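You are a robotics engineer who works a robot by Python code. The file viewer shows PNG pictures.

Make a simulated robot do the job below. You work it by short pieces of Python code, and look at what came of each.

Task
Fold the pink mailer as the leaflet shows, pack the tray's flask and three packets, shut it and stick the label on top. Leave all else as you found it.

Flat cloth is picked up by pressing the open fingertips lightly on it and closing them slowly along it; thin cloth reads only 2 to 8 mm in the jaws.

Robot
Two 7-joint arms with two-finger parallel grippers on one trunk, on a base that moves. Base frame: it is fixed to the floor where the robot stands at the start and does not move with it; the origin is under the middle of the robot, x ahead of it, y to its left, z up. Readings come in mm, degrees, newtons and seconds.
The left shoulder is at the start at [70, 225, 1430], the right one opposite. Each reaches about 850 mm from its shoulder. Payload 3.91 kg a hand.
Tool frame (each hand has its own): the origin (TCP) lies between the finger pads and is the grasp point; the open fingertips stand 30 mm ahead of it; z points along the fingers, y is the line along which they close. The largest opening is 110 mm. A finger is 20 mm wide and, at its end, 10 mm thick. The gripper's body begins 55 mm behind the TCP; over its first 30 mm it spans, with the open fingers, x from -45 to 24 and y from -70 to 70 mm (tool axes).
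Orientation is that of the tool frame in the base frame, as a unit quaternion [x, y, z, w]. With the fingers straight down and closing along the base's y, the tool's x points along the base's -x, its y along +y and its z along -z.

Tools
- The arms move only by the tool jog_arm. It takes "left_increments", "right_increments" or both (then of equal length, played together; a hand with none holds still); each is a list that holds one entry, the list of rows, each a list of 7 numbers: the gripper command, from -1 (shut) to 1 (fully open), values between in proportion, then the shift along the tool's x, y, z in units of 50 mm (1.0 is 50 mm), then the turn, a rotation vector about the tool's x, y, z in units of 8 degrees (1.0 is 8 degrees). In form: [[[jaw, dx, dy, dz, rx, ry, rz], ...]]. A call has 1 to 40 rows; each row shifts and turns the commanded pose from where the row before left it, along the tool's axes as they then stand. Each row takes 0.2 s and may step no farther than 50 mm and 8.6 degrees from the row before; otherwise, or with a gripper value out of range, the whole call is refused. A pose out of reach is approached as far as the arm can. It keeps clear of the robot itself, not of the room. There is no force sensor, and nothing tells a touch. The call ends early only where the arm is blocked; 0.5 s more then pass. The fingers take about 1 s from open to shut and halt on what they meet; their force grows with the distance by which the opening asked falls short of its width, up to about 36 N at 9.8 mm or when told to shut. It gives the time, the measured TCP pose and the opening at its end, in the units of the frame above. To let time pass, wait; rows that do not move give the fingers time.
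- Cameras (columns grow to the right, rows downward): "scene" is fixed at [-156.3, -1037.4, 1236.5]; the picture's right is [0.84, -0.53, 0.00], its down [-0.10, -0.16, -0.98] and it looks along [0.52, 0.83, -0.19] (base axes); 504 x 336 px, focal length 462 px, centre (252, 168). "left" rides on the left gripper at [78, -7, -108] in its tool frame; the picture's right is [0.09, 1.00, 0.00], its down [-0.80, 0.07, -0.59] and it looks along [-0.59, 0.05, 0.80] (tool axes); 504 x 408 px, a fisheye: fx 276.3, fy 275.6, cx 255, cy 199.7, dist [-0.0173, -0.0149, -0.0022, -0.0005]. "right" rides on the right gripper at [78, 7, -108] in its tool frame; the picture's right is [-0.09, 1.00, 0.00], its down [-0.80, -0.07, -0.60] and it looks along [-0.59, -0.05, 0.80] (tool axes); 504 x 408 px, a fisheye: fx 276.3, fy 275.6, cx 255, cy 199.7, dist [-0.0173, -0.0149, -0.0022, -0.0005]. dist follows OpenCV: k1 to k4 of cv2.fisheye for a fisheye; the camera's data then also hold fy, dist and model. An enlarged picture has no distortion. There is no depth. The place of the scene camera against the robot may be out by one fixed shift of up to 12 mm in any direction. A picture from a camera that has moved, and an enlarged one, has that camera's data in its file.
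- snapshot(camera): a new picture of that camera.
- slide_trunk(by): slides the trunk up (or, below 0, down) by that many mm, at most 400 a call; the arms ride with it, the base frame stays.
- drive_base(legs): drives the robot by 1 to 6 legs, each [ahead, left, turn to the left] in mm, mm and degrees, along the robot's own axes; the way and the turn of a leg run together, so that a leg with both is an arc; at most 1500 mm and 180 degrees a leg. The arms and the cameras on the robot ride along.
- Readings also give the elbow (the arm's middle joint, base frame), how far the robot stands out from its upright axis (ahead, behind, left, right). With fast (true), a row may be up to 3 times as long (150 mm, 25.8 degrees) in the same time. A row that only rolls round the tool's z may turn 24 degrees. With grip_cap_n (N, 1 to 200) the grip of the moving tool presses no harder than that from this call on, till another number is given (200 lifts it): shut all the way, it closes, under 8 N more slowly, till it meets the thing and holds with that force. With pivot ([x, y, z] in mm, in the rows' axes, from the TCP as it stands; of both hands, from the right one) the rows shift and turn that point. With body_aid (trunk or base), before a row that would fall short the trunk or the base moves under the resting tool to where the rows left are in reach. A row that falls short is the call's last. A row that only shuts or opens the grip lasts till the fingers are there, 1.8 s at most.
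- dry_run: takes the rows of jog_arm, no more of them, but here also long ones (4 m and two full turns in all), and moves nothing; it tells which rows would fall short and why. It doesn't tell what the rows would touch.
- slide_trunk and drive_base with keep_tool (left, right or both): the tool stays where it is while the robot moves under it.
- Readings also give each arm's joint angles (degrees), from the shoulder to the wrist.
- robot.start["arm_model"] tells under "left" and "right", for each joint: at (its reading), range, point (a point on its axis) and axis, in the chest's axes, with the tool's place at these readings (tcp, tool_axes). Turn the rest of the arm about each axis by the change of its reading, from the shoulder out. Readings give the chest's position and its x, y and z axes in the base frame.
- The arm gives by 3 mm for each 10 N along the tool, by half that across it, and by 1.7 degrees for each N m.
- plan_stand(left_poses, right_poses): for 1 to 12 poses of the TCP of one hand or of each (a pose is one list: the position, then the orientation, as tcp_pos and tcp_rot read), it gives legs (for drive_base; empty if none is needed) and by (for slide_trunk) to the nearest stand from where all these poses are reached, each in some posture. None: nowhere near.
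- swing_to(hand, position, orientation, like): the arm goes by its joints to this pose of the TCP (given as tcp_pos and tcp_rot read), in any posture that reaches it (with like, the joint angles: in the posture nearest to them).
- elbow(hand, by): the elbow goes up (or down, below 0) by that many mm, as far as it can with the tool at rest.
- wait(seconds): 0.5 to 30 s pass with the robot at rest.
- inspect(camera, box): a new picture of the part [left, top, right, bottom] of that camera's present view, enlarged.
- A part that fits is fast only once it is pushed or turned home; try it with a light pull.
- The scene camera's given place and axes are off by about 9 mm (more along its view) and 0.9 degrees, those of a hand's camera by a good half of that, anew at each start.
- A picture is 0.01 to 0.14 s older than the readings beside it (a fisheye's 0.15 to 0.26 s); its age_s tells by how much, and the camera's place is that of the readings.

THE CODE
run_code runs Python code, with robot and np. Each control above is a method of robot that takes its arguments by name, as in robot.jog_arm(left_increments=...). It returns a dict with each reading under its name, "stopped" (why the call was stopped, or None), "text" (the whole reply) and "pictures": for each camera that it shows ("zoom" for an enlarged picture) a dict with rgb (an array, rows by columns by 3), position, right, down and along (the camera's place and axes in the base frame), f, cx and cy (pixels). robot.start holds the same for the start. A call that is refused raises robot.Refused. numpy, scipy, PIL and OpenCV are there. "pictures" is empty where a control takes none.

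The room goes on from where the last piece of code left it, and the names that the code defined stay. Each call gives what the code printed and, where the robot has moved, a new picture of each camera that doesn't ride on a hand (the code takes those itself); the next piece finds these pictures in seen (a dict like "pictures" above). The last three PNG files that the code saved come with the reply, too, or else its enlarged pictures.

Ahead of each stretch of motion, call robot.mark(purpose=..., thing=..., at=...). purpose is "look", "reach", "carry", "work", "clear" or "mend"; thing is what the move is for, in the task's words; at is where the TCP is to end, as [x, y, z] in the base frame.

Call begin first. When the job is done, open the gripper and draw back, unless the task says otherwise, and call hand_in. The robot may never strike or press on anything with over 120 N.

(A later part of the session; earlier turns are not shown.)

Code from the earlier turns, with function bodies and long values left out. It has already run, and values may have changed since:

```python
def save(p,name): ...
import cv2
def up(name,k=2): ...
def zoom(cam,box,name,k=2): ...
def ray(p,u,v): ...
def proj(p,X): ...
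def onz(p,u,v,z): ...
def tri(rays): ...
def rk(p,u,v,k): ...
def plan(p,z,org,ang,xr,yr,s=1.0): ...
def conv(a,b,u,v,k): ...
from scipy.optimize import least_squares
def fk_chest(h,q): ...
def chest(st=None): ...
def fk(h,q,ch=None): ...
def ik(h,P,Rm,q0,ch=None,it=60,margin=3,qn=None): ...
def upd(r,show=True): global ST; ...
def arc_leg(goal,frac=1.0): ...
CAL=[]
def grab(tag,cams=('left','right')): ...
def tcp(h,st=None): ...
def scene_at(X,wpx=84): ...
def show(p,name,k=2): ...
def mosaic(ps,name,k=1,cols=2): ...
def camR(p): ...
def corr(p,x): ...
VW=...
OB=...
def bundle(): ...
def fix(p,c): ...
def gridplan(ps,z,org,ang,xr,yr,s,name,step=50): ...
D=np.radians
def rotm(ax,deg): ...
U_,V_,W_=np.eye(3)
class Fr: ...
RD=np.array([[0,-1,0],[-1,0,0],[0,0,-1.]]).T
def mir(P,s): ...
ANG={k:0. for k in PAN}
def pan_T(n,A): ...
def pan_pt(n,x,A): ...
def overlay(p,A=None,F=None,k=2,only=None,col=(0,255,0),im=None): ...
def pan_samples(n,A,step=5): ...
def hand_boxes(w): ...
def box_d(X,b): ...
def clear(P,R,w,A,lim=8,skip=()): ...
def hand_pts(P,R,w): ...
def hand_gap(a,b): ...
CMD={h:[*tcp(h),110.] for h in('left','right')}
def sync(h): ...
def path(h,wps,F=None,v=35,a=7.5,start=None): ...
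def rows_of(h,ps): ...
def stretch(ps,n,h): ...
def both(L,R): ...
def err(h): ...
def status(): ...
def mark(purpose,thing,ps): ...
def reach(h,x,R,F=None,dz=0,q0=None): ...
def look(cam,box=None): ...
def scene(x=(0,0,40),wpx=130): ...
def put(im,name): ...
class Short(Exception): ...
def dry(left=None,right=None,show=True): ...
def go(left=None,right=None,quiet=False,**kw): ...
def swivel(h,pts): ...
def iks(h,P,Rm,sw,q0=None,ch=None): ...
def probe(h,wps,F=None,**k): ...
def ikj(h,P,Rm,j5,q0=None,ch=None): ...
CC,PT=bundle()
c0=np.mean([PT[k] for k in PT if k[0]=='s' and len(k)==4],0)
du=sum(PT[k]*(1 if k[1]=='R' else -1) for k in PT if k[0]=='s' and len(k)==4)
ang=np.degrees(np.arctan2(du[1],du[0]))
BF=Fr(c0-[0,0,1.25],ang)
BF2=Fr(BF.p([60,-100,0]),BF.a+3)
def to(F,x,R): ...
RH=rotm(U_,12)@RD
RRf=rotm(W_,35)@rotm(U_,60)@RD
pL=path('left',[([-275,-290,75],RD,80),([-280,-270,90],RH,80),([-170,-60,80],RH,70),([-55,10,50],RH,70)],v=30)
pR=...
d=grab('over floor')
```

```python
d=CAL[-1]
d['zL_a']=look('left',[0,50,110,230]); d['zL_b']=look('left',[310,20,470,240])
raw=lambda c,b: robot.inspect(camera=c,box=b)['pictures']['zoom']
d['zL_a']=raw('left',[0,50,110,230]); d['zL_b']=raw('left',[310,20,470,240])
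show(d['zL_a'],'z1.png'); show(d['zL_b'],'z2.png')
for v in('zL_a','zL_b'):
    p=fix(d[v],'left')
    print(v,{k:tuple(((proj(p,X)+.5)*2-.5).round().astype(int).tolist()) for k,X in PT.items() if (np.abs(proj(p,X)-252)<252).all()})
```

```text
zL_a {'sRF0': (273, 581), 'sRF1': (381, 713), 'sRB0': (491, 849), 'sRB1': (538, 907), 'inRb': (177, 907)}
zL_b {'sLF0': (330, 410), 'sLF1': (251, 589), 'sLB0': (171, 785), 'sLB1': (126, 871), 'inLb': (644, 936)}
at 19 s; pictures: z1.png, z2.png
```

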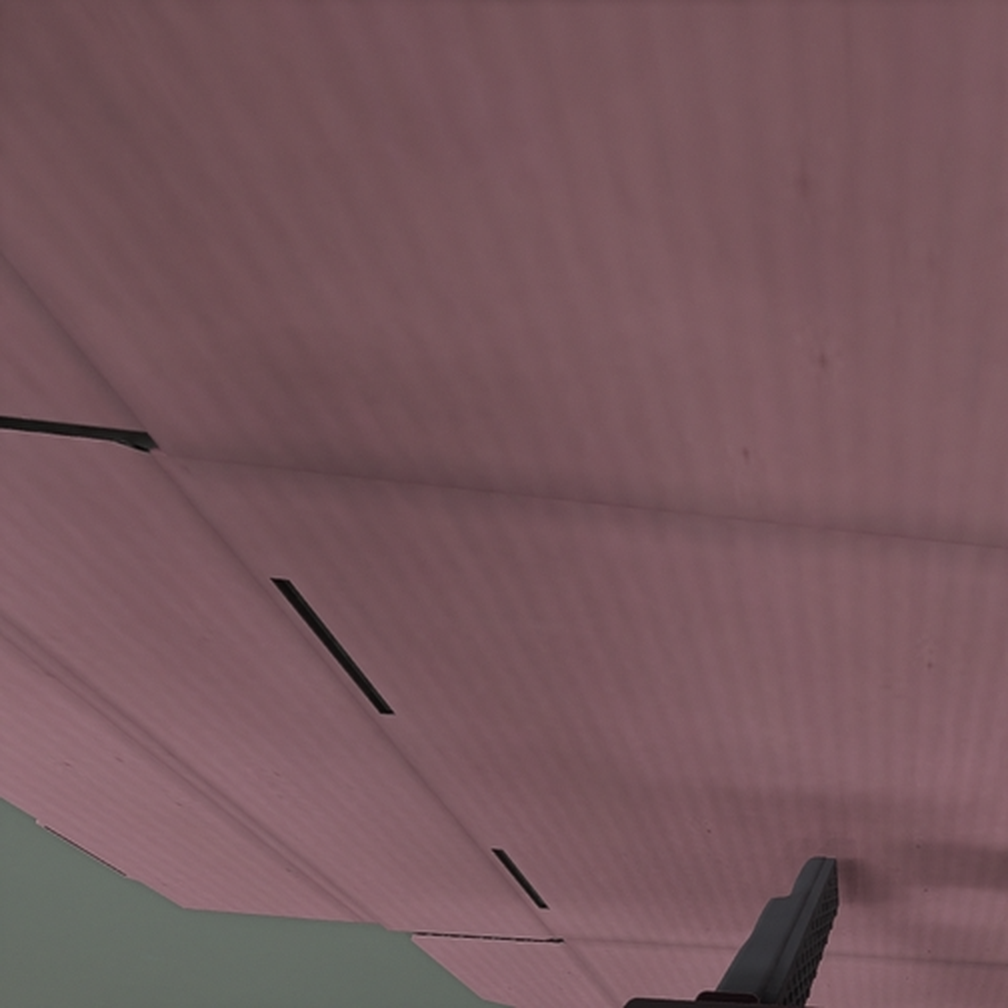

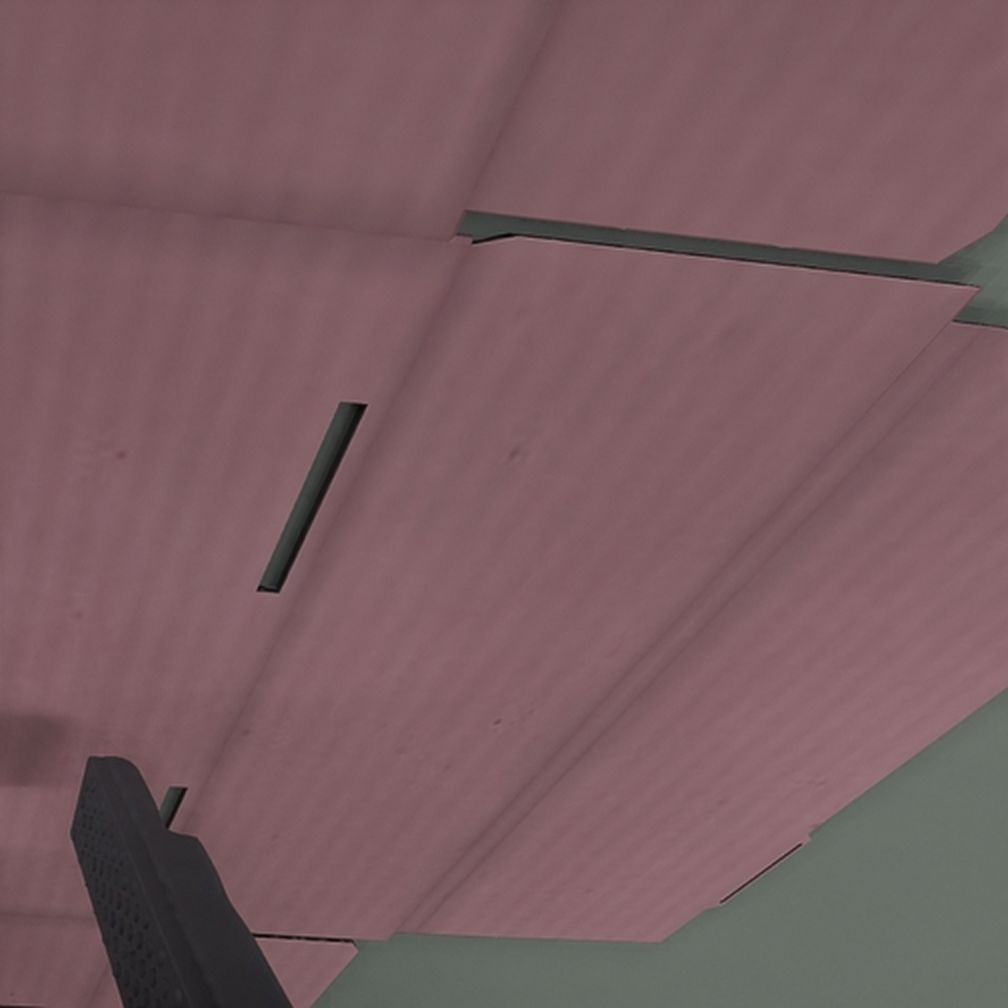

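```python
d=CAL[-1]
VW.update({'La4':(d['zL_a'],'left',2,'l4'),'Lb4':(d['zL_b'],'left',2,'l4')})
for v,o in {'La4':{'sRF0':(279,579),'sRF1':(388,713),'sRB0':(497,850),'sRB1':(545,908),'inRb':(183,908)},
 'Lb4':{'sLF0':(354,404),'sLF1':(268,592),'sLB0':(178,787),'inLb':(659,941)}}.items():
    for n,uv in o.items(): OB[n][v]=uv
CC,PT=bundle()
c0=np.mean([PT[k] for k in PT if k[0]=='s' and len(k)==4],0); du=sum(PT[k]*(1 if k[1]=='R' else -1) for k in PT if k[0]=='s' and len(k)==4); ang=np.degrees(np.arctan2(du[1],du[0])); print(c0,ang)
BFo=BF; BF=Fr(c0-[0,0,1.25],ang)
for v,(p,c,k,n) in VW.items():
    e=[((proj(fix(p,c),PT[m])+.5)*k-.5-OB[m][v]) for m in OB if v in OB[m]]; print(v,np.mean(e,0).round(1),np.std(e,0).round(1))
# pose of the blank as each view sees it
def seen_pose(views):
    def f(x):
        F=Fr(BF.o+BF.R@x[:3],BF.a+x[3]); r=[]
        for v in views:
            p,c,k,n=VW[v]
            for m in OB:
                if v in OB[m]: r.append((proj(fix(p,c),F.p(BF.i(PT[m])))+.5)*k-.5-OB[m][v])
        return np.concatenate(r)
    s=least_squares(f,np.zeros(4)); return s.x.round(2),np.sqrt(np.mean(s.fun**2)).round(2)
for vs in(['zR2'],['c0'],['Ra','Rb'],['La'],['Ra3','Rb3'],['L3'],['La4','Lb4']): print(vs,seen_pose(vs))
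print({k:BF.i(PT[k]).round(1).tolist() for k in PT if k[0] in 'si'})
```

```text
rms 0.7189443238940181 max 6.003110628404201
[[ 0.95 -0.23 -3.87  0.64 -0.18  0.38]
 [ 2.54 -5.78 -8.73  0.09  0.24  0.15]
 [-8.24 -1.19  4.15 -0.87 -0.2  -0.2 ]] [-0.18  0.71 -0.24]
[921.79891048 368.29699337 783.29534072] 15.338484984835649
zR2 [-6.3  0.2] [1.7 1.1]
c0 [2.8 0.6] [1.3 1.2]
Ra [2.6 0. ] [0.4 0.6]
Rb [ 1.2 -1.3] [1.3 1. ]
La [-2.6 -1. ] [1.2 0.8]
zC [-0.5  0.2] [3.  0.6]
zD [-0.   0.2] [0.2 0.3]
zE [ 0.  -0.5] [0.3 0.3]
Ra3 [-0.2 12.5] [1.2 0.9]
Rb3 [4.5 9.9] [1.4 1.3]
L3 [ 4.8 -1.5] [0.8 0.5]
La4 [-6.1 -0.5] [0.8 0.2]
Lb4 [-9.3 -1. ] [1.9 1.1]
['zR2'] (array([-0.6 ,  1.98,  1.22,  0.17]), np.float64(0.96))
['c0'] (array([ 0.51, -0.36, -0.94, -0.  ]), np.float64(1.09))
['Ra', 'Rb'] (array([ 0.75,  0.1 ,  0.42, -0.11]), np.float64(0.92))
['La'] (array([-0.83,  0.7 , -0.17,  0.09]), np.float64(0.94))
['Ra3', 'Rb3'] (array([ 0.25, -1.88, -2.81,  0.03]), np.float64(0.55))
['L3'] (array([ 0.33, -0.39,  0.68, -0.07]), np.float64(0.72))
['La4', 'Lb4'] (array([-1.98, -0.06,  0.18,  0.03]), np.float64(0.79))
{'sRF0': [119.3, -57.9, 1.2], 'sRF1': [119.3, -25.5, 1.0], 'sRB0': [119.2, 25.9, 1.4], 'sRB1': [119.1, 57.5, 1.5], 'sLF0': [-119.3, -58.1, 1.2], 'sLF1': [-119.3, -25.6, 1.2], 'sLB0': [-119.3, 25.7, 1.3], 'sLB1': [-119.0, 58.0, 1.2], 'inRf': [284.1, -72.5, -0.0], 'inRb': [283.5, 72.8, 1.6], 'inLf': [-284.5, -73.7, 1.0], 'inLb': [-285.2, 72.6, 1.1]}
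at 19 s; pictures: none, as the robot has not moved
```

```python
pL=path('left',[([-55,10,38],RH,70,12),([-55,10,31],RH,70,4)])
mark('reach','pink mailer',pL)
go(pL)
a=look('left',[130,120,390,260]); show(a,'z1.png')
```

```text
left tcp [-53.2   8.8  32.1] err [ 1.8 -1.2  1.1] [0.1 0.1 0.2] w 69.9 q [29.2, -11.4, -8.6, 56.2, 27.7, -73.0, -17.1]
right tcp [ 181.3 -309.2   42.8] err [-0.5 -0.3 -1.9] [ 0.2  0.1 -0. ] w 10.2 q [-48.2, 28.4, -16.1, 117.3, -6.0, -2.8, 3.3]
clock 19.6 chest z 1290.3 base [1158.0, -191.3, 107.5]
at 20 s; pictures: scene, z1.png
```

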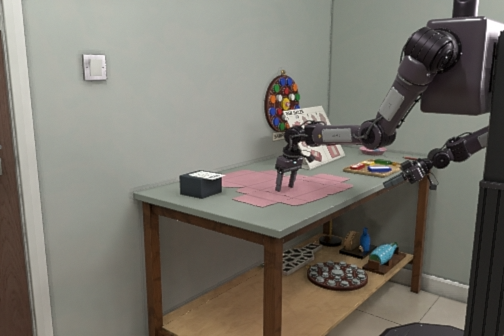

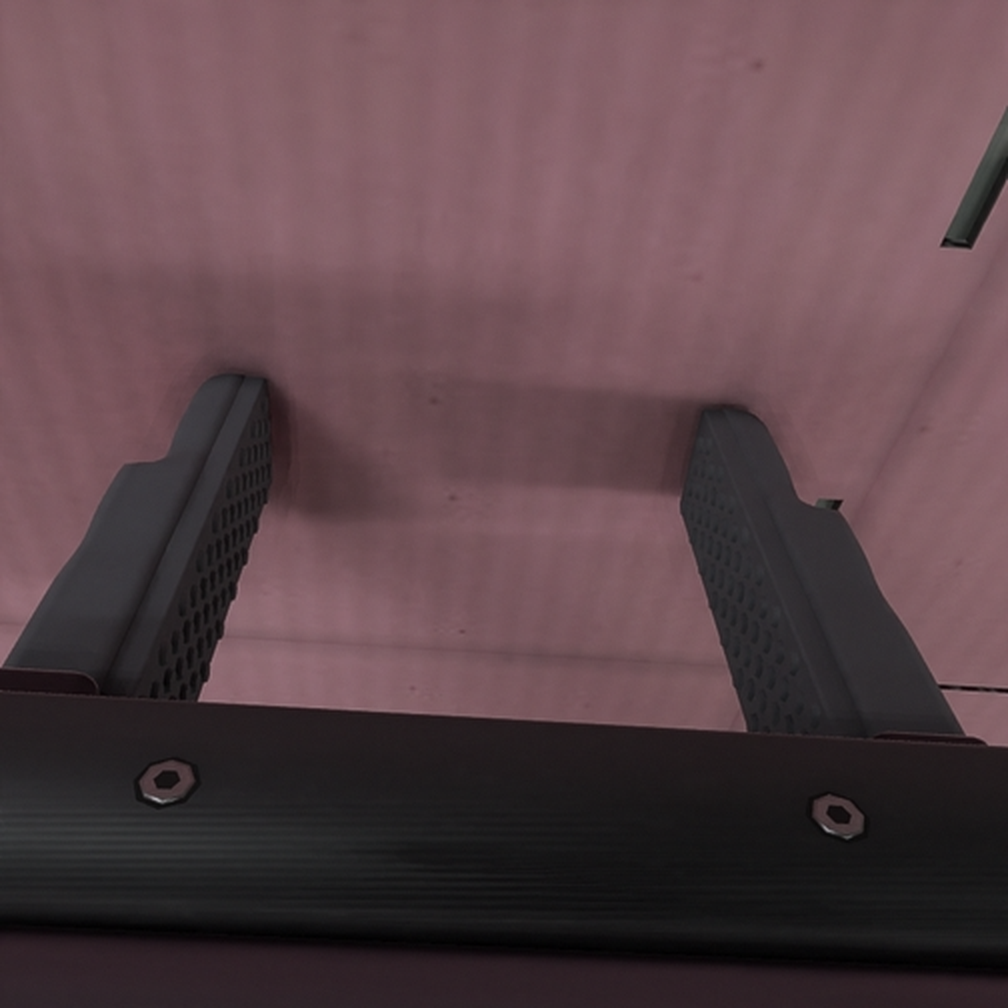

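```python
SL={'RF':(119.3,-41.7),'RB':(119.3,41.7),'LF':(-119.3,-41.7),'LB':(-119.3,41.7)}
def zoom_at(cam,X,half,base=None):
    base=base or look(cam); u,v=proj(base,X); Wd,Hh=(504,336) if cam=='scene' else (504,408)
    b=[max(0,u-half),max(0,v-half),min(Wd,u+half),min(Hh,v+half)]
    if b[2]-b[0]<10 or b[3]-b[1]<10: return None
    return look(cam,b)
def slots(cam,F=None,which=SL,dbg=None):
    F=F or BF; base=look(cam); ob={}; ims=[]
    for n in which:
        su,sv=SL[n]; p=zoom_at(cam,F.p([su,sv,1.25]),50,base)
        if p is None: continue
        im=plan(p,F.o[2]+1.25,F.o,F.a,(su-14,su+14),(sv-28,sv+28),8); f=im.astype(float)
        pk=(f[...,0]-f[...,1]); m=(pk<0.5*np.median(pk)).astype(np.uint8); ims.append(im)
        k,lab,stt,cen=cv2.connectedComponentsWithStats(m)
        for i in range(1,k):
            x,y,w,h,a=stt[i]
            if 29<h/8<36 and 2.5<w/8<8 and x>0 and y>0 and x+w<m.shape[1] and y+h<m.shape[0]:
                X=F.p([su-14+cen[i][0]/8,sv+28-(y+(h-1)/2)/8,1.25]); ob[n]=(p,proj(p,X),h/8,a/h/8)
    if dbg: mosaic(ims,dbg,1,4)
    return ob
def fit_slots(ob,F=None,freez=True):
    F=F or BF
    def f(x):
        G=Fr(F.o+F.R@x[:3],F.a+x[3]); r=[]
        for n,(p,uv,_,_) in ob.items():
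            o,d=ray(p,*uv); X=o+d*(G.o[2]+1.25-o[2])/d[2]; r.append(G.i(X)[:2]-SL[n])
        return np.r_[np.concatenate(r),x[2]*(0.01 if freez else 100),x[3]*0.01]
    s=least_squares(f,np.zeros(4)); print(list(ob),'shift',s.x.round(2),'res',np.abs(s.fun[:-2]).max().round(2),[(round(o[2],1),round(o[3],1)) for o in ob.values()])
    return Fr(F.o+F.R@s.x[:3],F.a+s.x[3])
G=fit_slots(slots('left',dbg='z1.png'))
P,R=tcp('left')
print([G.i(P+R@np.array([10,s*37,30])).round(2) for s in(1,-1)])
```

```text
['RF', 'RB', 'LF'] shift [ 0.36 -0.84  0.17  0.22] res 0.45 [(np.float64(32.8), np.float64(4.2)), (np.float64(33.1), np.float64(4.3)), (np.float64(33.0), np.float64(4.7))]
[array([-90.57,   6.37,   0.55]), array([-16.57,   6.35,   0.36])]
at 20 s; pictures: z1.png
```

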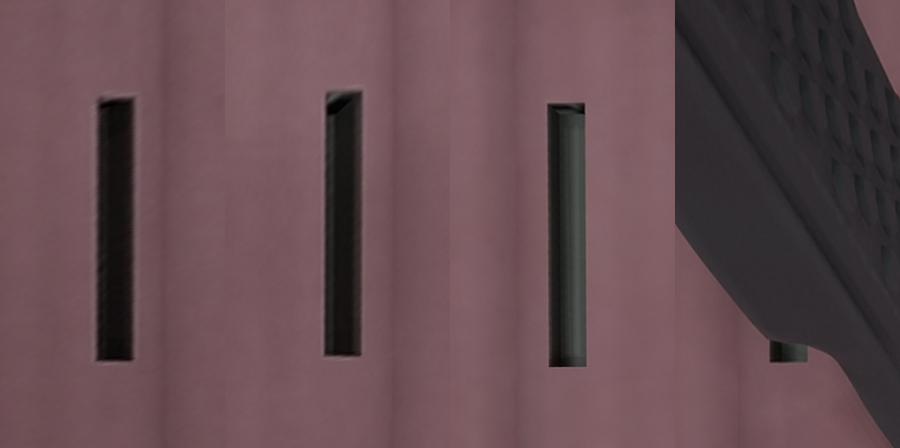

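```python
BF2=Fr(BF.p([60,-100,0]),BF.a+3)
pL=path('left',[([-55,10,30.3],RH,70)],BF2,v=12)
mark('work','pink mailer',pL)
go(pL)
G=fit_slots(slots('left',BF2,dbg='z1.png'),BF2)
P,R=tcp('left')
print([G.i(P+R@np.array([10,s*37,30])).round(2) for s in(1,-1)])
mosaic([overlay(look('left'),F=G,k=1.5),overlay(look('right'),F=G,k=1.5)],'z1.png')
put(overlay(scene((60,-60,20),150),F=G,k=2),'z2.png')
```

```text
left tcp [  4.3 -89.5  33.2] err [-0.3  3.4  2.9] [ 0.5 -0.  -0. ] w 70.0 q [11.8, -5.2, -27.9, 80.0, 31.7, -80.4, -2.7]
right tcp [ 180.1 -307.7   42.9] err [-1.6  1.2 -1.8] [0.1 0.1 0.1] w 10.2 q [-48.0, 28.4, -16.1, 117.2, -6.0, -2.8, 3.3]
clock 22.3 chest z 1290.9 base [1158.0, -191.3, 107.5]
Traceback (most recent call last):
  File "code31", line 6, in <module>
    G=fit_slots(slots('left',BF2,dbg='z1.png'),BF2)
  File "code30", line 29, in fit_slots
    s=least_squares(f,np.zeros(4)); print(list(ob),'shift',s.x.round(2),'res',np.abs(s.fun[:-2]).max().round(2),[(round(o[2],1),round(o[3],1)) for o in ob.values()])
  File "code30", line 28, in f
    return np.r_[np.concatenate(r),x[2]*(0.01 if freez else 100),x[3]*0.01]
                 ~~~~~~~~~~~~~~^^^
ValueError: need at least one array to concatenate
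at 22 s; pictures: scene, z1.png
```

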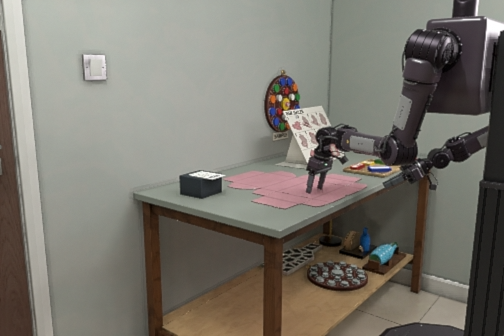

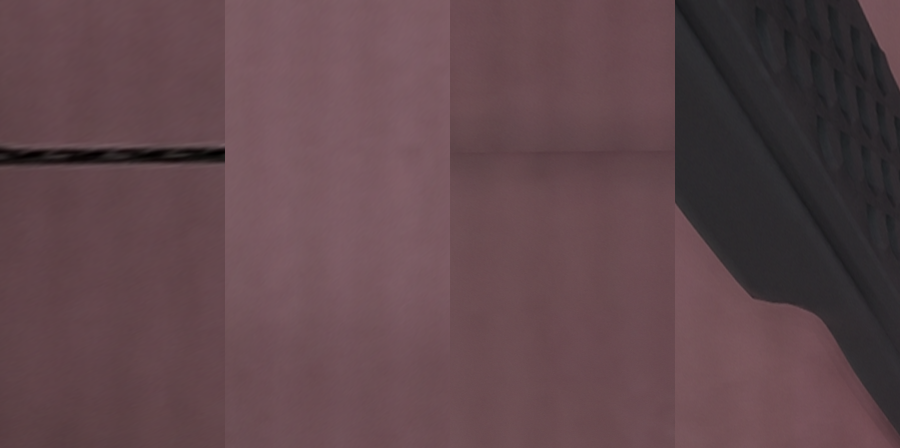

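```python
gridplan([scene((30,0,0),170)],BF.o[2]+1.25,BF.o,BF.a,(-320,400),(-300,400),1.5,'z2.png')
mosaic([overlay(look('left'),F=BF2,k=1.5),overlay(look('right'),F=BF2,k=1.5)],'z1.png')
```

```text
at 22 s; pictures: z2.png, z1.png
```

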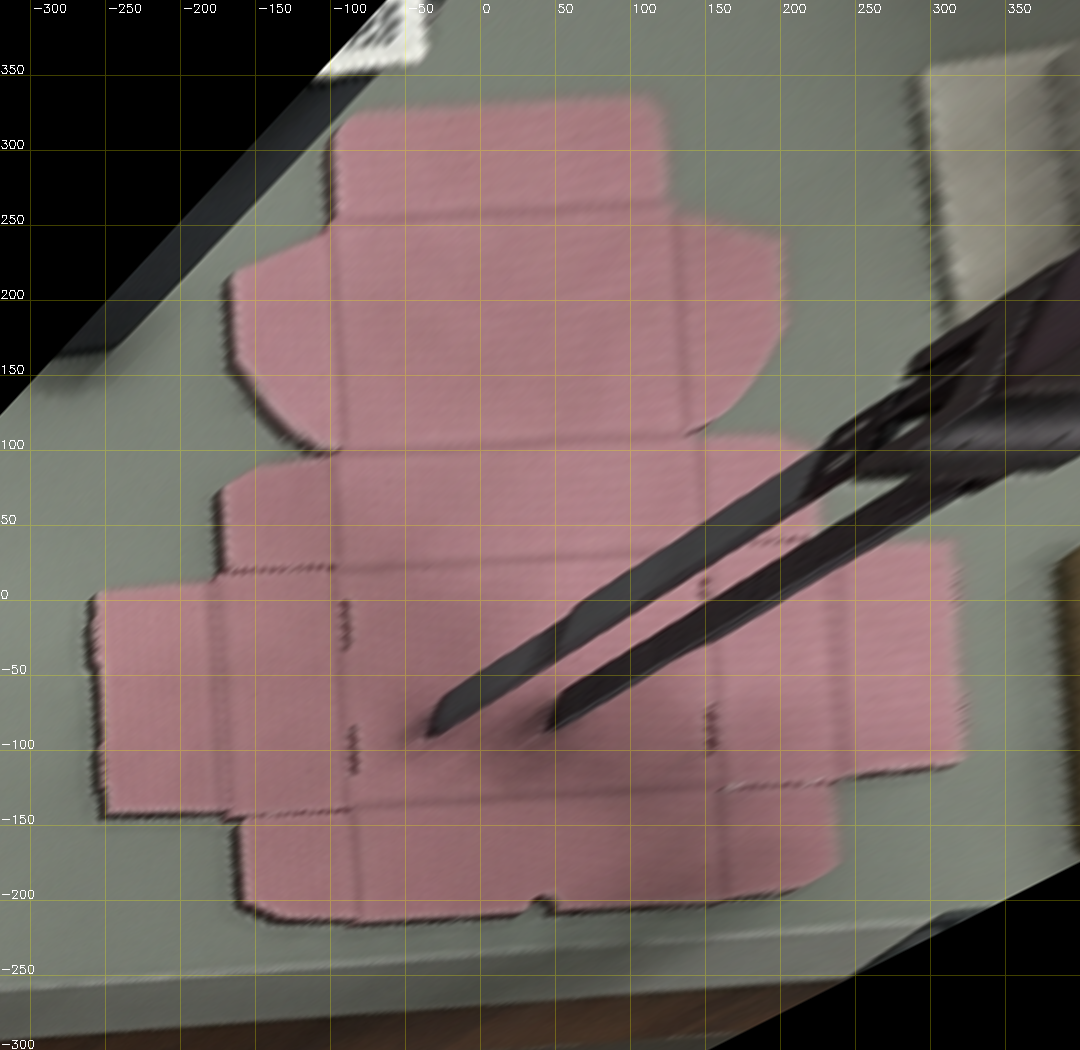

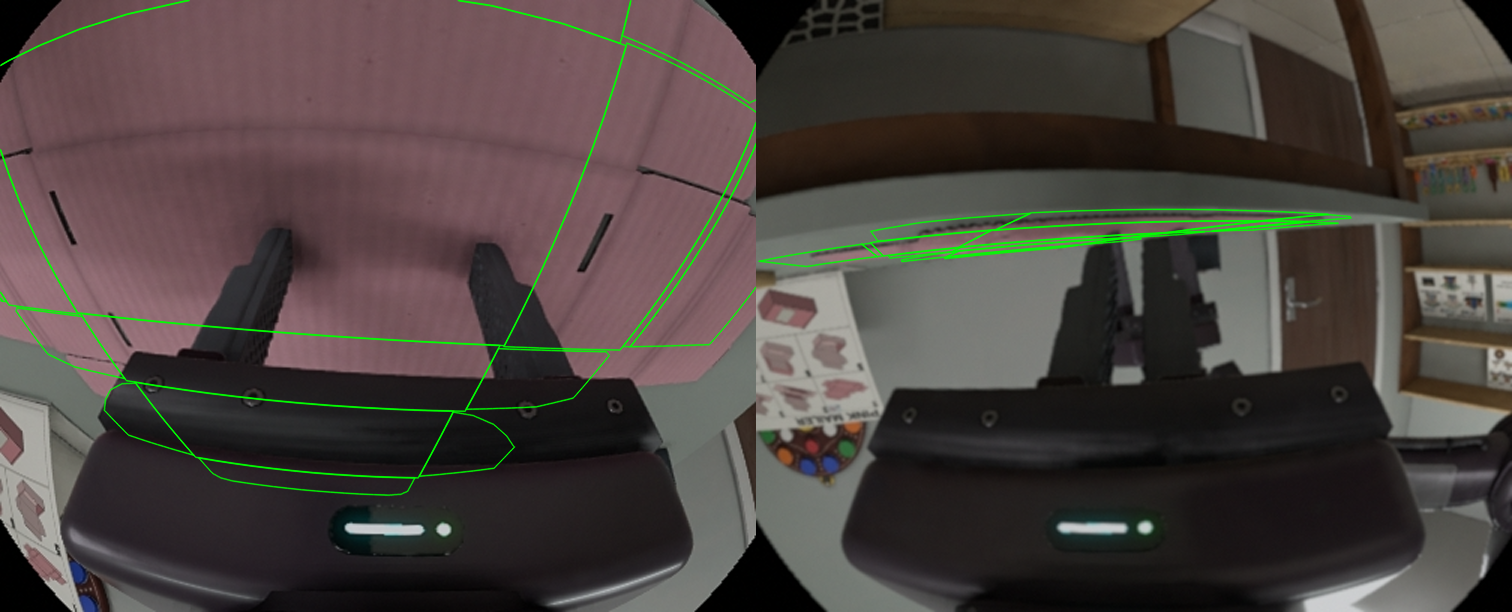

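```python
B0=BF
G=Fr(B0.p([33,-52,0]),B0.a+2.7); G=fit_slots(slots('left',G),G); BF=Fr([G.o[0],G.o[1],B0.o[2]],G.a); print(B0.i(BF.o),BF.a-B0.a,BF.i(CMD['left'][0]))
x0=BF.i(CMD['left'][0])
pL=path('left',[(x0+[-3,8,9],RH,70),([-50,30,39],RH,70),([-50,35,29.5],RH,70,5)])
mark('reach','pink mailer',pL); go(pL)
G=fit_slots(slots('left',BF),BF); P,R=tcp('left'); print([G.i(P+R@np.array([10,s*37,30])).round(2) for s in(1,-1)])
pL=path('left',[([-40,5,29.5],RH,70)],v=10)
mark('work','pink mailer',pL); go(pL)
for fr in(1,0.7,0.5,0.25,0):
    G=Fr(BF.p(np.array([10,-30,0])*fr),BF.a); ob=slots('left',G)
    if len(ob)>=2: break
G=fit_slots(ob,G); print('moved',BF.i(G.o).round(1),G.a-BF.a)
```

```text
['RF', 'RB', 'LF'] shift [-0.72 -2.04  0.21  0.78] res 0.43 [(np.float64(32.9), np.float64(4.4)), (np.float64(33.2), np.float64(4.4)), (np.float64(33.2), np.float64(4.6))]
[ 32.37640004 -54.07619611   0.        ] 3.480520921369049 [-30.12954913 -37.05519389  30.3       ]
left tcp [-48.7  34.1  32.3] err [ 1.3 -0.9  2.8] [-0.1  0.   0.1] w 70.0 q [23.2, -8.7, -18.2, 64.5, 22.0, -77.2, -0.8]
right tcp [ 133.4 -263.4   41.9] err [-0.2 -0.1 -2.8] [0.2 0.2 0.1] w 10.2 q [-48.0, 28.4, -16.1, 117.3, -6.1, -2.9, 3.4]
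clock 23.8 chest z 1288.7 base [1158.0, -191.4, 107.5]
['RF', 'RB', 'LF'] shift [-0.84  1.93 -1.28 -0.04] res 0.17 [(np.float64(32.5), np.float64(4.2)), (np.float64(32.6), np.float64(4.3)), (np.float64(32.8), np.float64(4.6))]
[array([-84.89,  28.46,   2.13]), array([-10.89,  28.63,   2.12])]
left tcp [-39.9   8.   32.7] err [0.1 3.  3.2] [0.7 0.  0.1] w 70.0 q [18.0, -7.2, -22.6, 71.9, 24.9, -78.5, 0.0]
right tcp [ 134.  -263.4   42.5] err [ 0.3 -0.  -2.2] [0.1 0.1 0.1] w 10.2 q [-48.1, 28.4, -16.1, 117.4, -6.0, -2.9, 3.4]
clock 25.0 chest z 1288.8 base [1158.0, -191.3, 107.5]
['RF', 'RB', 'LF'] shift [-0.07  6.09  0.56  0.56] res 0.23 [(np.float64(32.9), np.float64(4.2)), (np.float64(33.0), np.float64(4.3)), (np.float64(33.2), np.float64(4.6))]
moved [  6.9 -14.9   0.6] 0.5623961373183839
at 25 s; pictures: scene, 146_zoom.png, 147_zoom.png, 148_zoom.png
```

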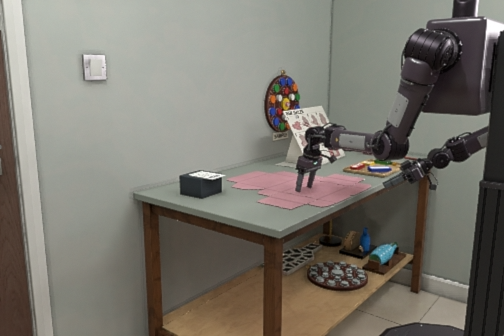

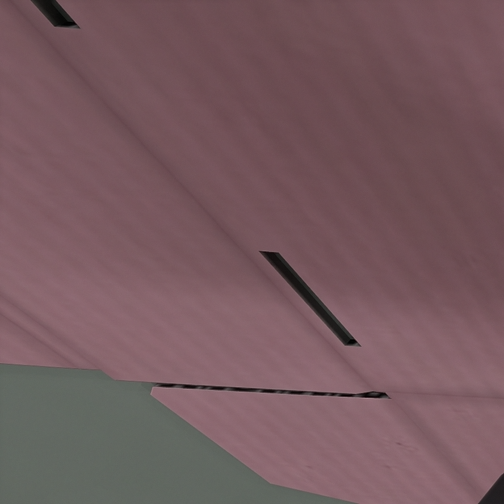

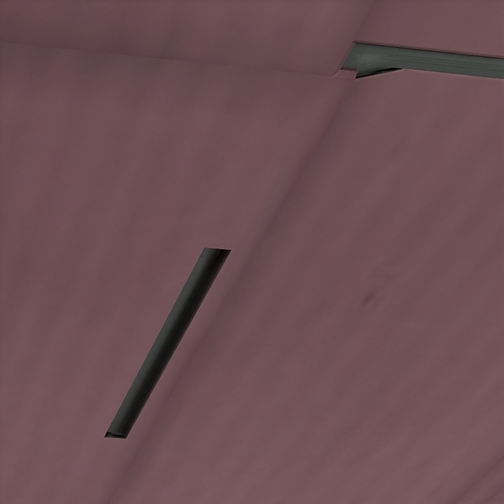

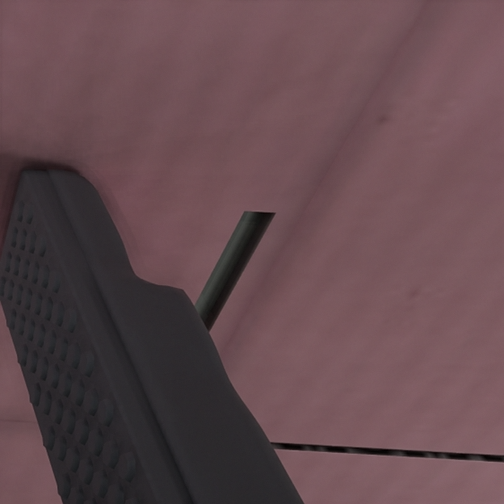

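```python
x0=BF.i(CMD['left'][0])
pL=path('left',[(x0+[8,-44,0],RH,70)],v=15)
mark('work','pink mailer',pL); go(pL)
def find(cam,F,d,frs=(0.6,0.8,0.4,1,0.2,0)):
    for fr in frs:
        H=Fr(F.p(np.array(d)*fr),F.a); ob=slots(cam,H)
        if len(ob)>=2: break
    return fit_slots(ob,H)
G=find('left',Fr([G.o[0],G.o[1],B0.o[2]],G.a),[8,-44,0]); BF=Fr([G.o[0],G.o[1],B0.o[2]],G.a)
print('blank',B0.i(BF.o).round(1),BF.a-B0.a); status()
gridplan([scene((0,-50,0),150)],BF.o[2]+1.25,BF.o,BF.a,(-320,400),(-220,150),2,'z2.png')
mosaic([overlay(look('left'),k=1.5),overlay(look('right'),k=1.5)],'z1.png')
```

```text
left tcp [-30.1 -34.6  33.3] err [1.9 4.4 3.8] [0.5 0.1 0.1] w 70.0 q [11.5, -4.1, -28.5, 81.0, 28.6, -80.9, 1.3]
right tcp [ 134.1 -263.6   42.5] err [ 0.5 -0.2 -2.2] [ 0.1  0.1 -0.1] w 10.2 q [-48.1, 28.4, -16.1, 117.4, -6.0, -2.9, 3.4]
clock 25.9 chest z 1288.8 base [1158.1, -191.3, 107.5]
['RF', 'RB', 'LF'] shift [0.43 0.52 0.6  0.95] res 0.15 [(np.float64(32.9), np.float64(4.0)), (np.float64(33.0), np.float64(4.3)), (np.float64(33.2), np.float64(4.7))]
blank [ 47.2 -94.    0. ] 4.99231836742031
left tcp [-42.3   7.3  33.3] err [2.  4.4 3.8] [0.5 0.  0.1] w 70.0 q [11.5, -4.1, -28.5, 81.0, 28.6, -80.9, 1.3]
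right tcp [ 115.8 -226.    42.5] err [ 0.5 -0.2 -2.2] [ 0.2  0.1 -0.1] w 10.2 q [-48.1, 28.4, -16.1, 117.4, -6.0, -2.9, 3.4]
clock 25.9 chest z 1288.8 base [1158.1, -191.3, 107.5]
at 26 s; pictures: scene, z2.png, z1.png
```

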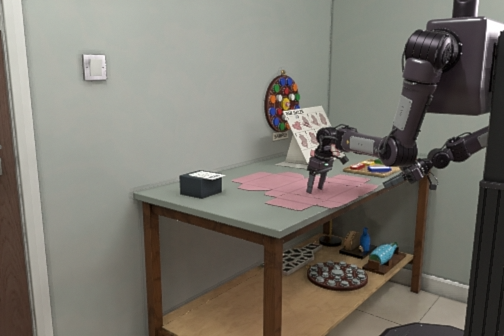

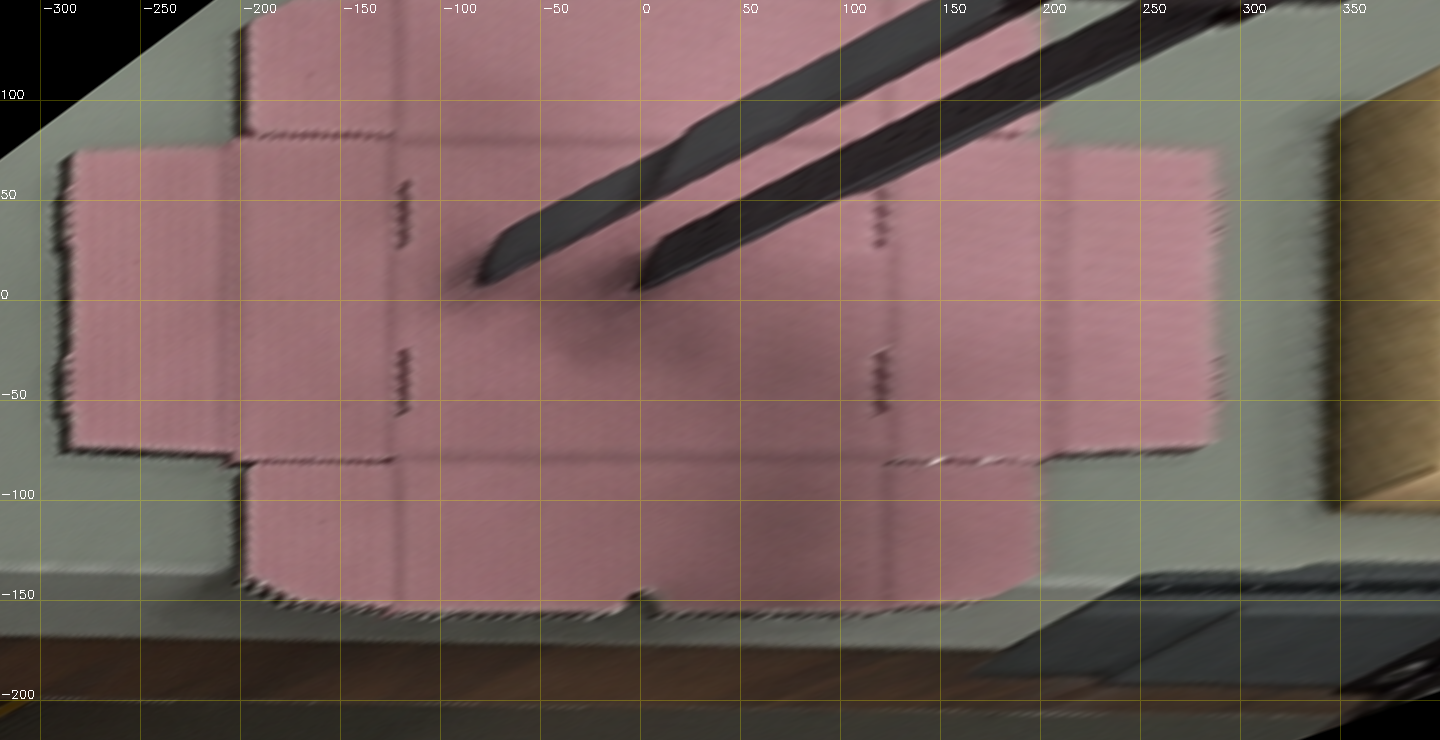

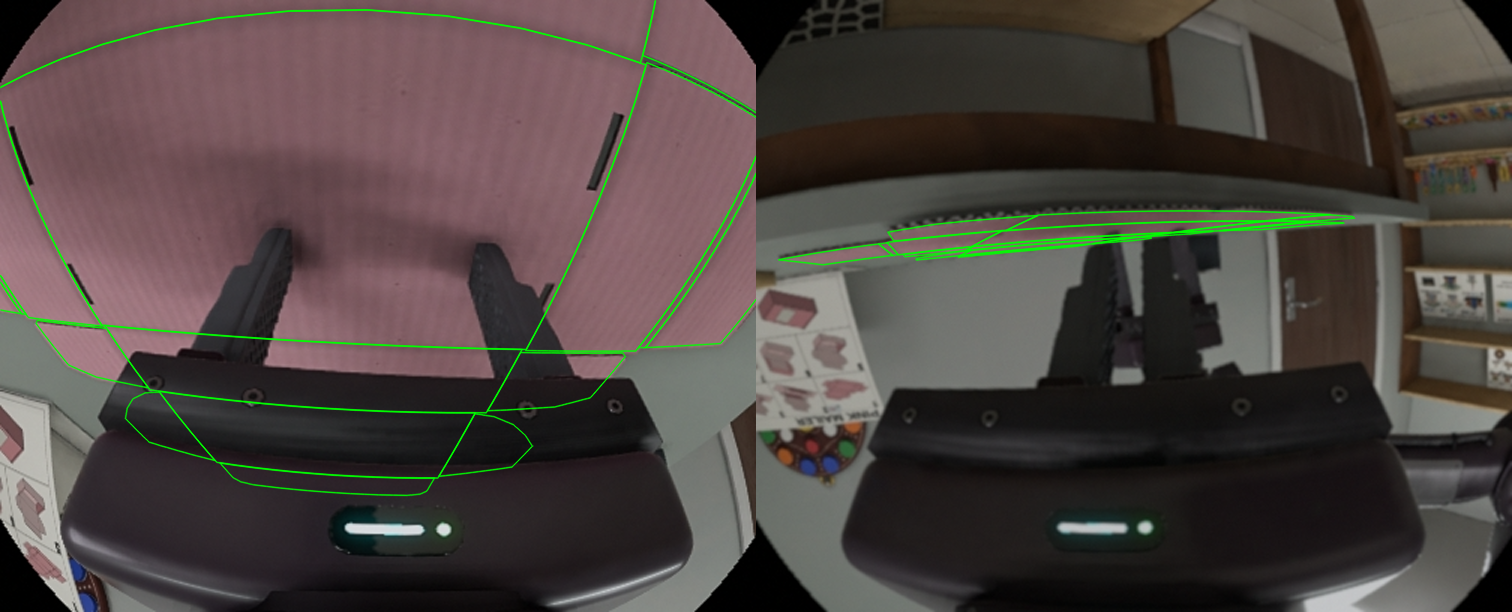

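```python
Q=np.array([-10,-14,29.])
def fw(th,rho,u=85,R=None):
    R=RRf if R is None else R
    q=np.array([u,-79-rho*np.cos(D(th))-1.25*np.sin(D(th)),rho*np.sin(D(th))-1.25*np.cos(D(th))]); return q-R@Q
wps=[(np.array([95,-172,-14])-RRf@Q,RRf,8,25),(np.array([85,-147,-14])-RRf@Q,RRf,8,15)]
for th,rho in((0,68),(10,68),(20,67),(30,66),(40,64),(50,62),(60,60),(70,58),(80,58),(90,58),(96,58)): wps.append((fw(th,rho),RRf,8,15))
for (x,R,w,_),th in zip(wps[2:],(0,10,20,30,40,50,60,70,80,90,96)): print(th,x.round(),clear(x,R,w,{'front':th},lim=3))
pR=path('right',wps); mark('work','front wall of the pink mailer',pR); go(None,pR)
A=dict(ANG,front=96)
mosaic([overlay(look('left'),A,k=1.5),overlay(look('right'),A,k=1.5)],'z1.png')
put(overlay(scene((0,-50,30),110),A,k=2),'z2.png')
```

```text
0 [  91. -180.    5.] {'front/tip+1': 0.8, 'front/tip-1': -4.1}
10 [  91. -179.   16.] {'front/tip+1': 2.2, 'front/tip-1': -3.1}
20 [  91. -175.   28.] {'front/tip-1': -1.9}
30 [  91. -169.   38.] {'front/tip-1': -0.7}
40 [  91. -162.   46.] {'front/tip-1': 0.5}
50 [  91. -153.   53.] {'front/tip-1': 0.6}
60 [  91. -143.   57.] {'front/tip-1': 1.2}
70 [  91. -133.   60.] {'front/tip-1': 0.8}
80 [  91. -123.   63.] {'front/tip-1': 0.7}
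90 [  91. -113.   64.] {'front/tip-1': 0.6}
96 [  91. -107.   64.] {'front/tip-1': 0.6}
left tcp [-41.8   7.8  31.7] err [2.5 4.9 2.2] [0.5 0.  0.1] w 70.0 q [11.7, -4.2, -28.4, 80.7, 28.6, -80.9, 1.3]
right tcp [  91.2 -107.    64.5] err [ 0.4 -0.1  0.8] [0.4 0.2 0. ] w 8.0 q [-25.5, 24.2, -18.4, 111.3, -15.3, -15.8, 10.2]
clock 29.5 chest z 1288.8 base [1158.0, -191.3, 107.5]
at 30 s; pictures: scene, z1.png, z2.png
```

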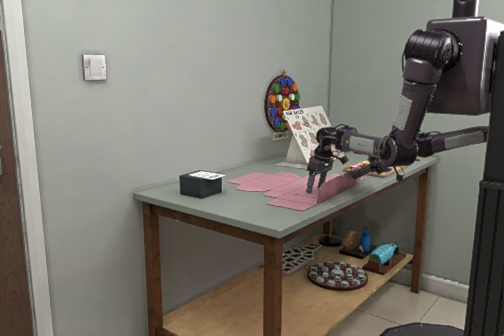

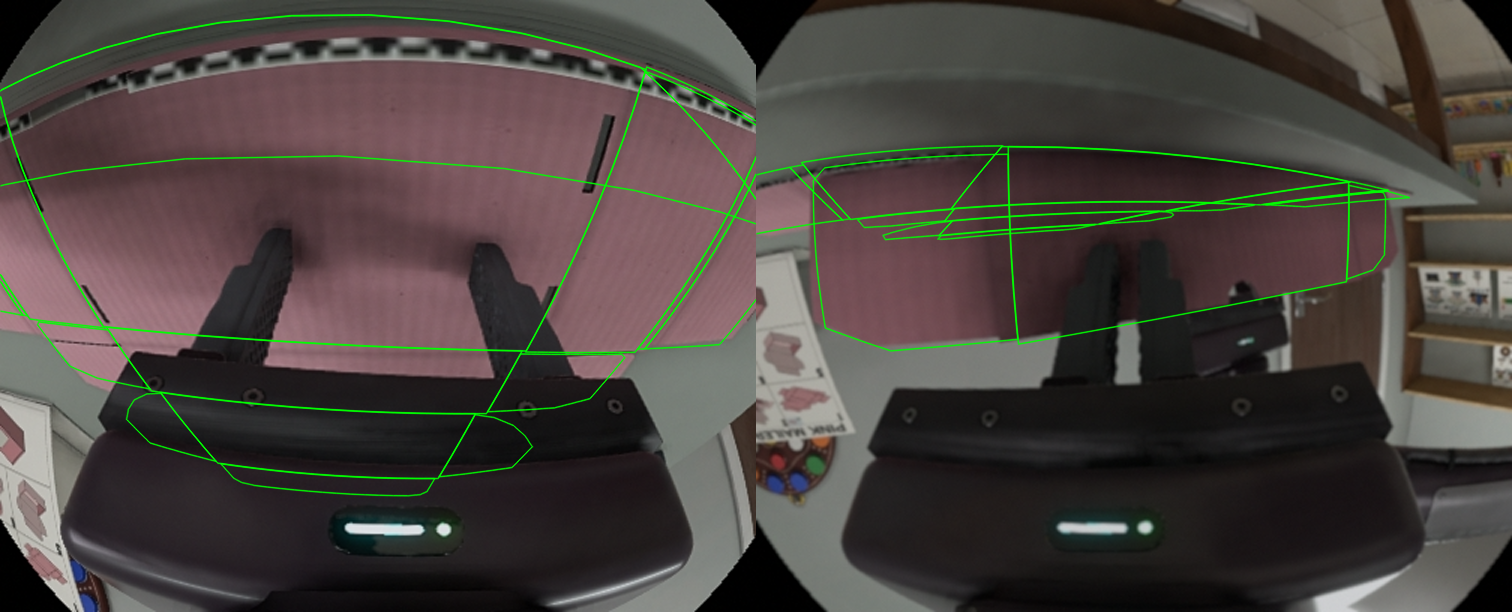

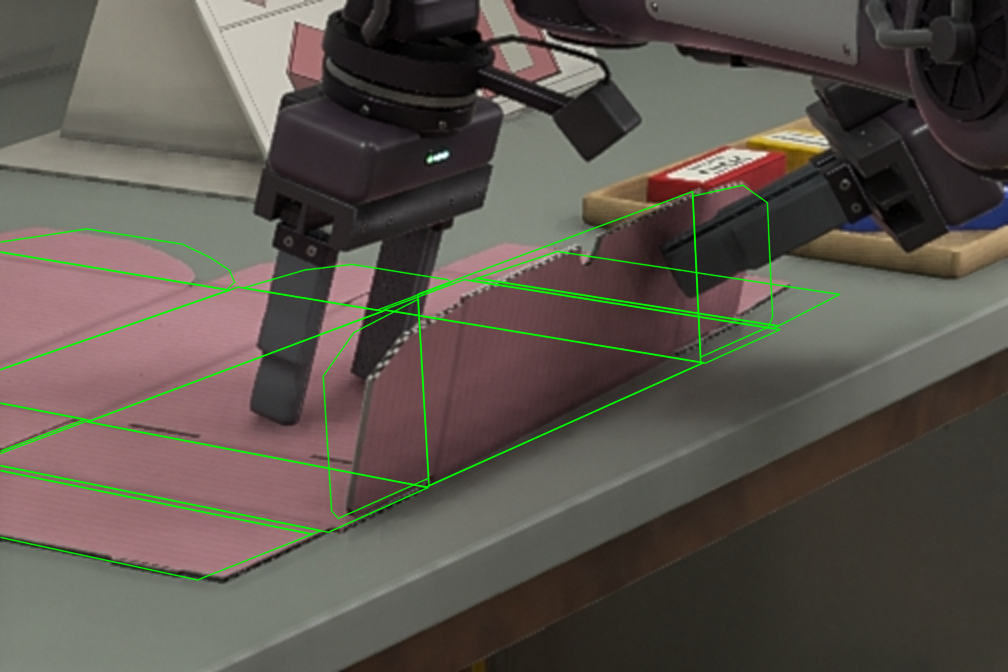

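```python
G=Fr(BF.p([2,4,0]),BF.a+3.5); G=fit_slots(slots('left',G),G); print(BF.i(G.o).round(1),G.a-BF.a); 
P,R=tcp('left'); print([G.i(P+R@np.array([10,s*37,30])).round(2) for s in(1,-1)])
BF=Fr([G.o[0],G.o[1],B0.o[2]],G.a)
def fitpts(obs,free,A=None,F=None,frame=False,show=True):
    """obs: (pic,k,panel,flat point,pixel)"""
    A=dict(A or ANG); F=F or BF
    def unpack(x):
        B=dict(A); B.update(zip(free,x[:len(free)])); y=x[len(free):]
        return B,(Fr(F.p([y[0],y[1],0]),F.a+y[2]) if frame else F)
    def f(x):
        B,H=unpack(x); r=[]
        for p,k,n,pt,uv in obs:
            o,d=rk(p,*uv,k); X=H.p(pan_pt(n,pt,B)); r.append(np.cross(X-o,d))
        return np.r_[np.concatenate(r),0.01*(x[:len(free)]-[A[n] for n in free]),0.02*x[len(free):]]
    s=least_squares(f,np.r_[[A[n] for n in free],np.zeros(3 if frame else 0)]); B,H=unpack(s.x)
    if show: print({n:round(B[n],1) for n in free},s.x[len(free):].round(1),'res',np.linalg.norm(s.fun[:3*len(obs)].reshape(-1,3),axis=1).round(1))
    return B,H
s1=scene((0,-50,30),110)
fitpts([(s1,2,'front',(-122.5,-155.5),(462,297)),(s1,2,'earFL',(-197.5,-138),(368,378)),(s1,2,'earFL',(-197.5,-86),(349,507))],['front','earFL'],dict(ANG,front=80))
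im=overlay(s1,dict(ANG,front=83),k=2); put(im,'z1.png'); status()
```

```text
['RF', 'RB', 'LF'] shift [-1.71  3.27  0.87  0.09] res 0.33 [(np.float64(32.9), np.float64(4.0)), (np.float64(33.2), np.float64(4.4)), (np.float64(33.2), np.float64(4.7))]
[0.1 7.2 0.9] 3.5896863872404765
[array([-78.97,   3.2 ,  -0.63]), array([-5.25, -3.25, -0.7 ])]
{'front': np.float64(86.0), 'earFL': np.float64(3.2)} [] res [1.3 1.9 2.5]
left tcp [-41.8   3.2  31.7] err [2.8 4.7 2.2] [0.5 0.  0.1] w 70.0 q [11.7, -4.2, -28.4, 80.7, 28.6, -80.9, 1.3]
right tcp [  83.8 -119.6   64.5] err [ 0.4 -0.1  0.8] [0.4 0.2 0. ] w 8.0 q [-25.5, 24.2, -18.4, 111.3, -15.3, -15.8, 10.2]
clock 29.5 chest z 1288.8 base [1158.0, -191.3, 107.5]
at 30 s; pictures: z1.png
```

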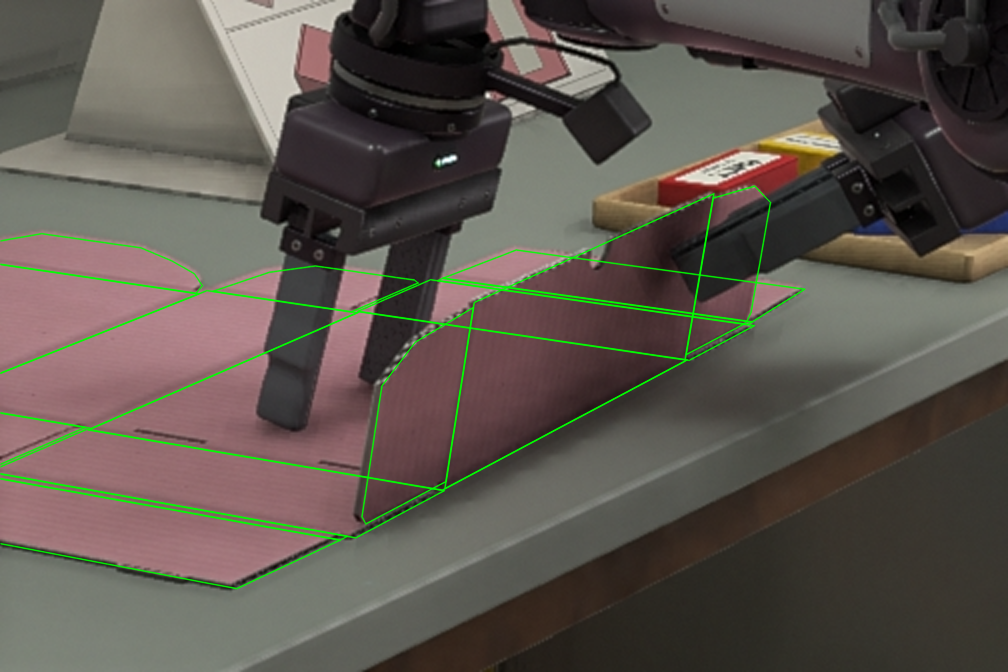

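```python
x,R=BF.i(CMD['right'][0]),BF.R.T@CMD['right'][1]
pR=path('right',[(x+[0,-14,-4],R,8),(x+[0,-28,-14],R,8)],v=16); mark('work','front wall of the pink mailer',pR); go(None,pR)
G=fit_slots(slots('left',BF),BF)
s1=scene((0,-50,30),110); im=None
for a,c in((70,(0,255,0)),(55,(255,255,0)),(40,(0,255,255))): im=overlay(s1,dict(ANG,front=a),k=3,only=['front','earFL','earFR'],col=c,im=im)
put(im,'z1.png')
```

```text
left tcp [-41.8   3.3  31.7] err [2.9 4.8 2.2] [ 0.6 -0.1  0.1] w 70.0 q [11.6, -4.2, -28.4, 80.8, 28.6, -81.0, 1.3]
right tcp [  83.7 -147.4   49. ] err [ 0.3  0.1 -0.7] [0.2 0.1 0.1] w 8.3 q [-30.0, 24.8, -18.8, 111.3, -12.7, -12.4, 7.8]
clock 30.5 chest z 1288.7 base [1158.0, -191.3, 107.5]
['RF', 'RB', 'LF'] shift [ 0.09  0.04  0.98 -0.02] res 0.29 [(np.float64(33.1), np.float64(4.1)), (np.float64(33.2), np.float64(4.4)), (np.float64(33.4), np.float64(4.7))]
at 30 s; pictures: scene, z1.png
```

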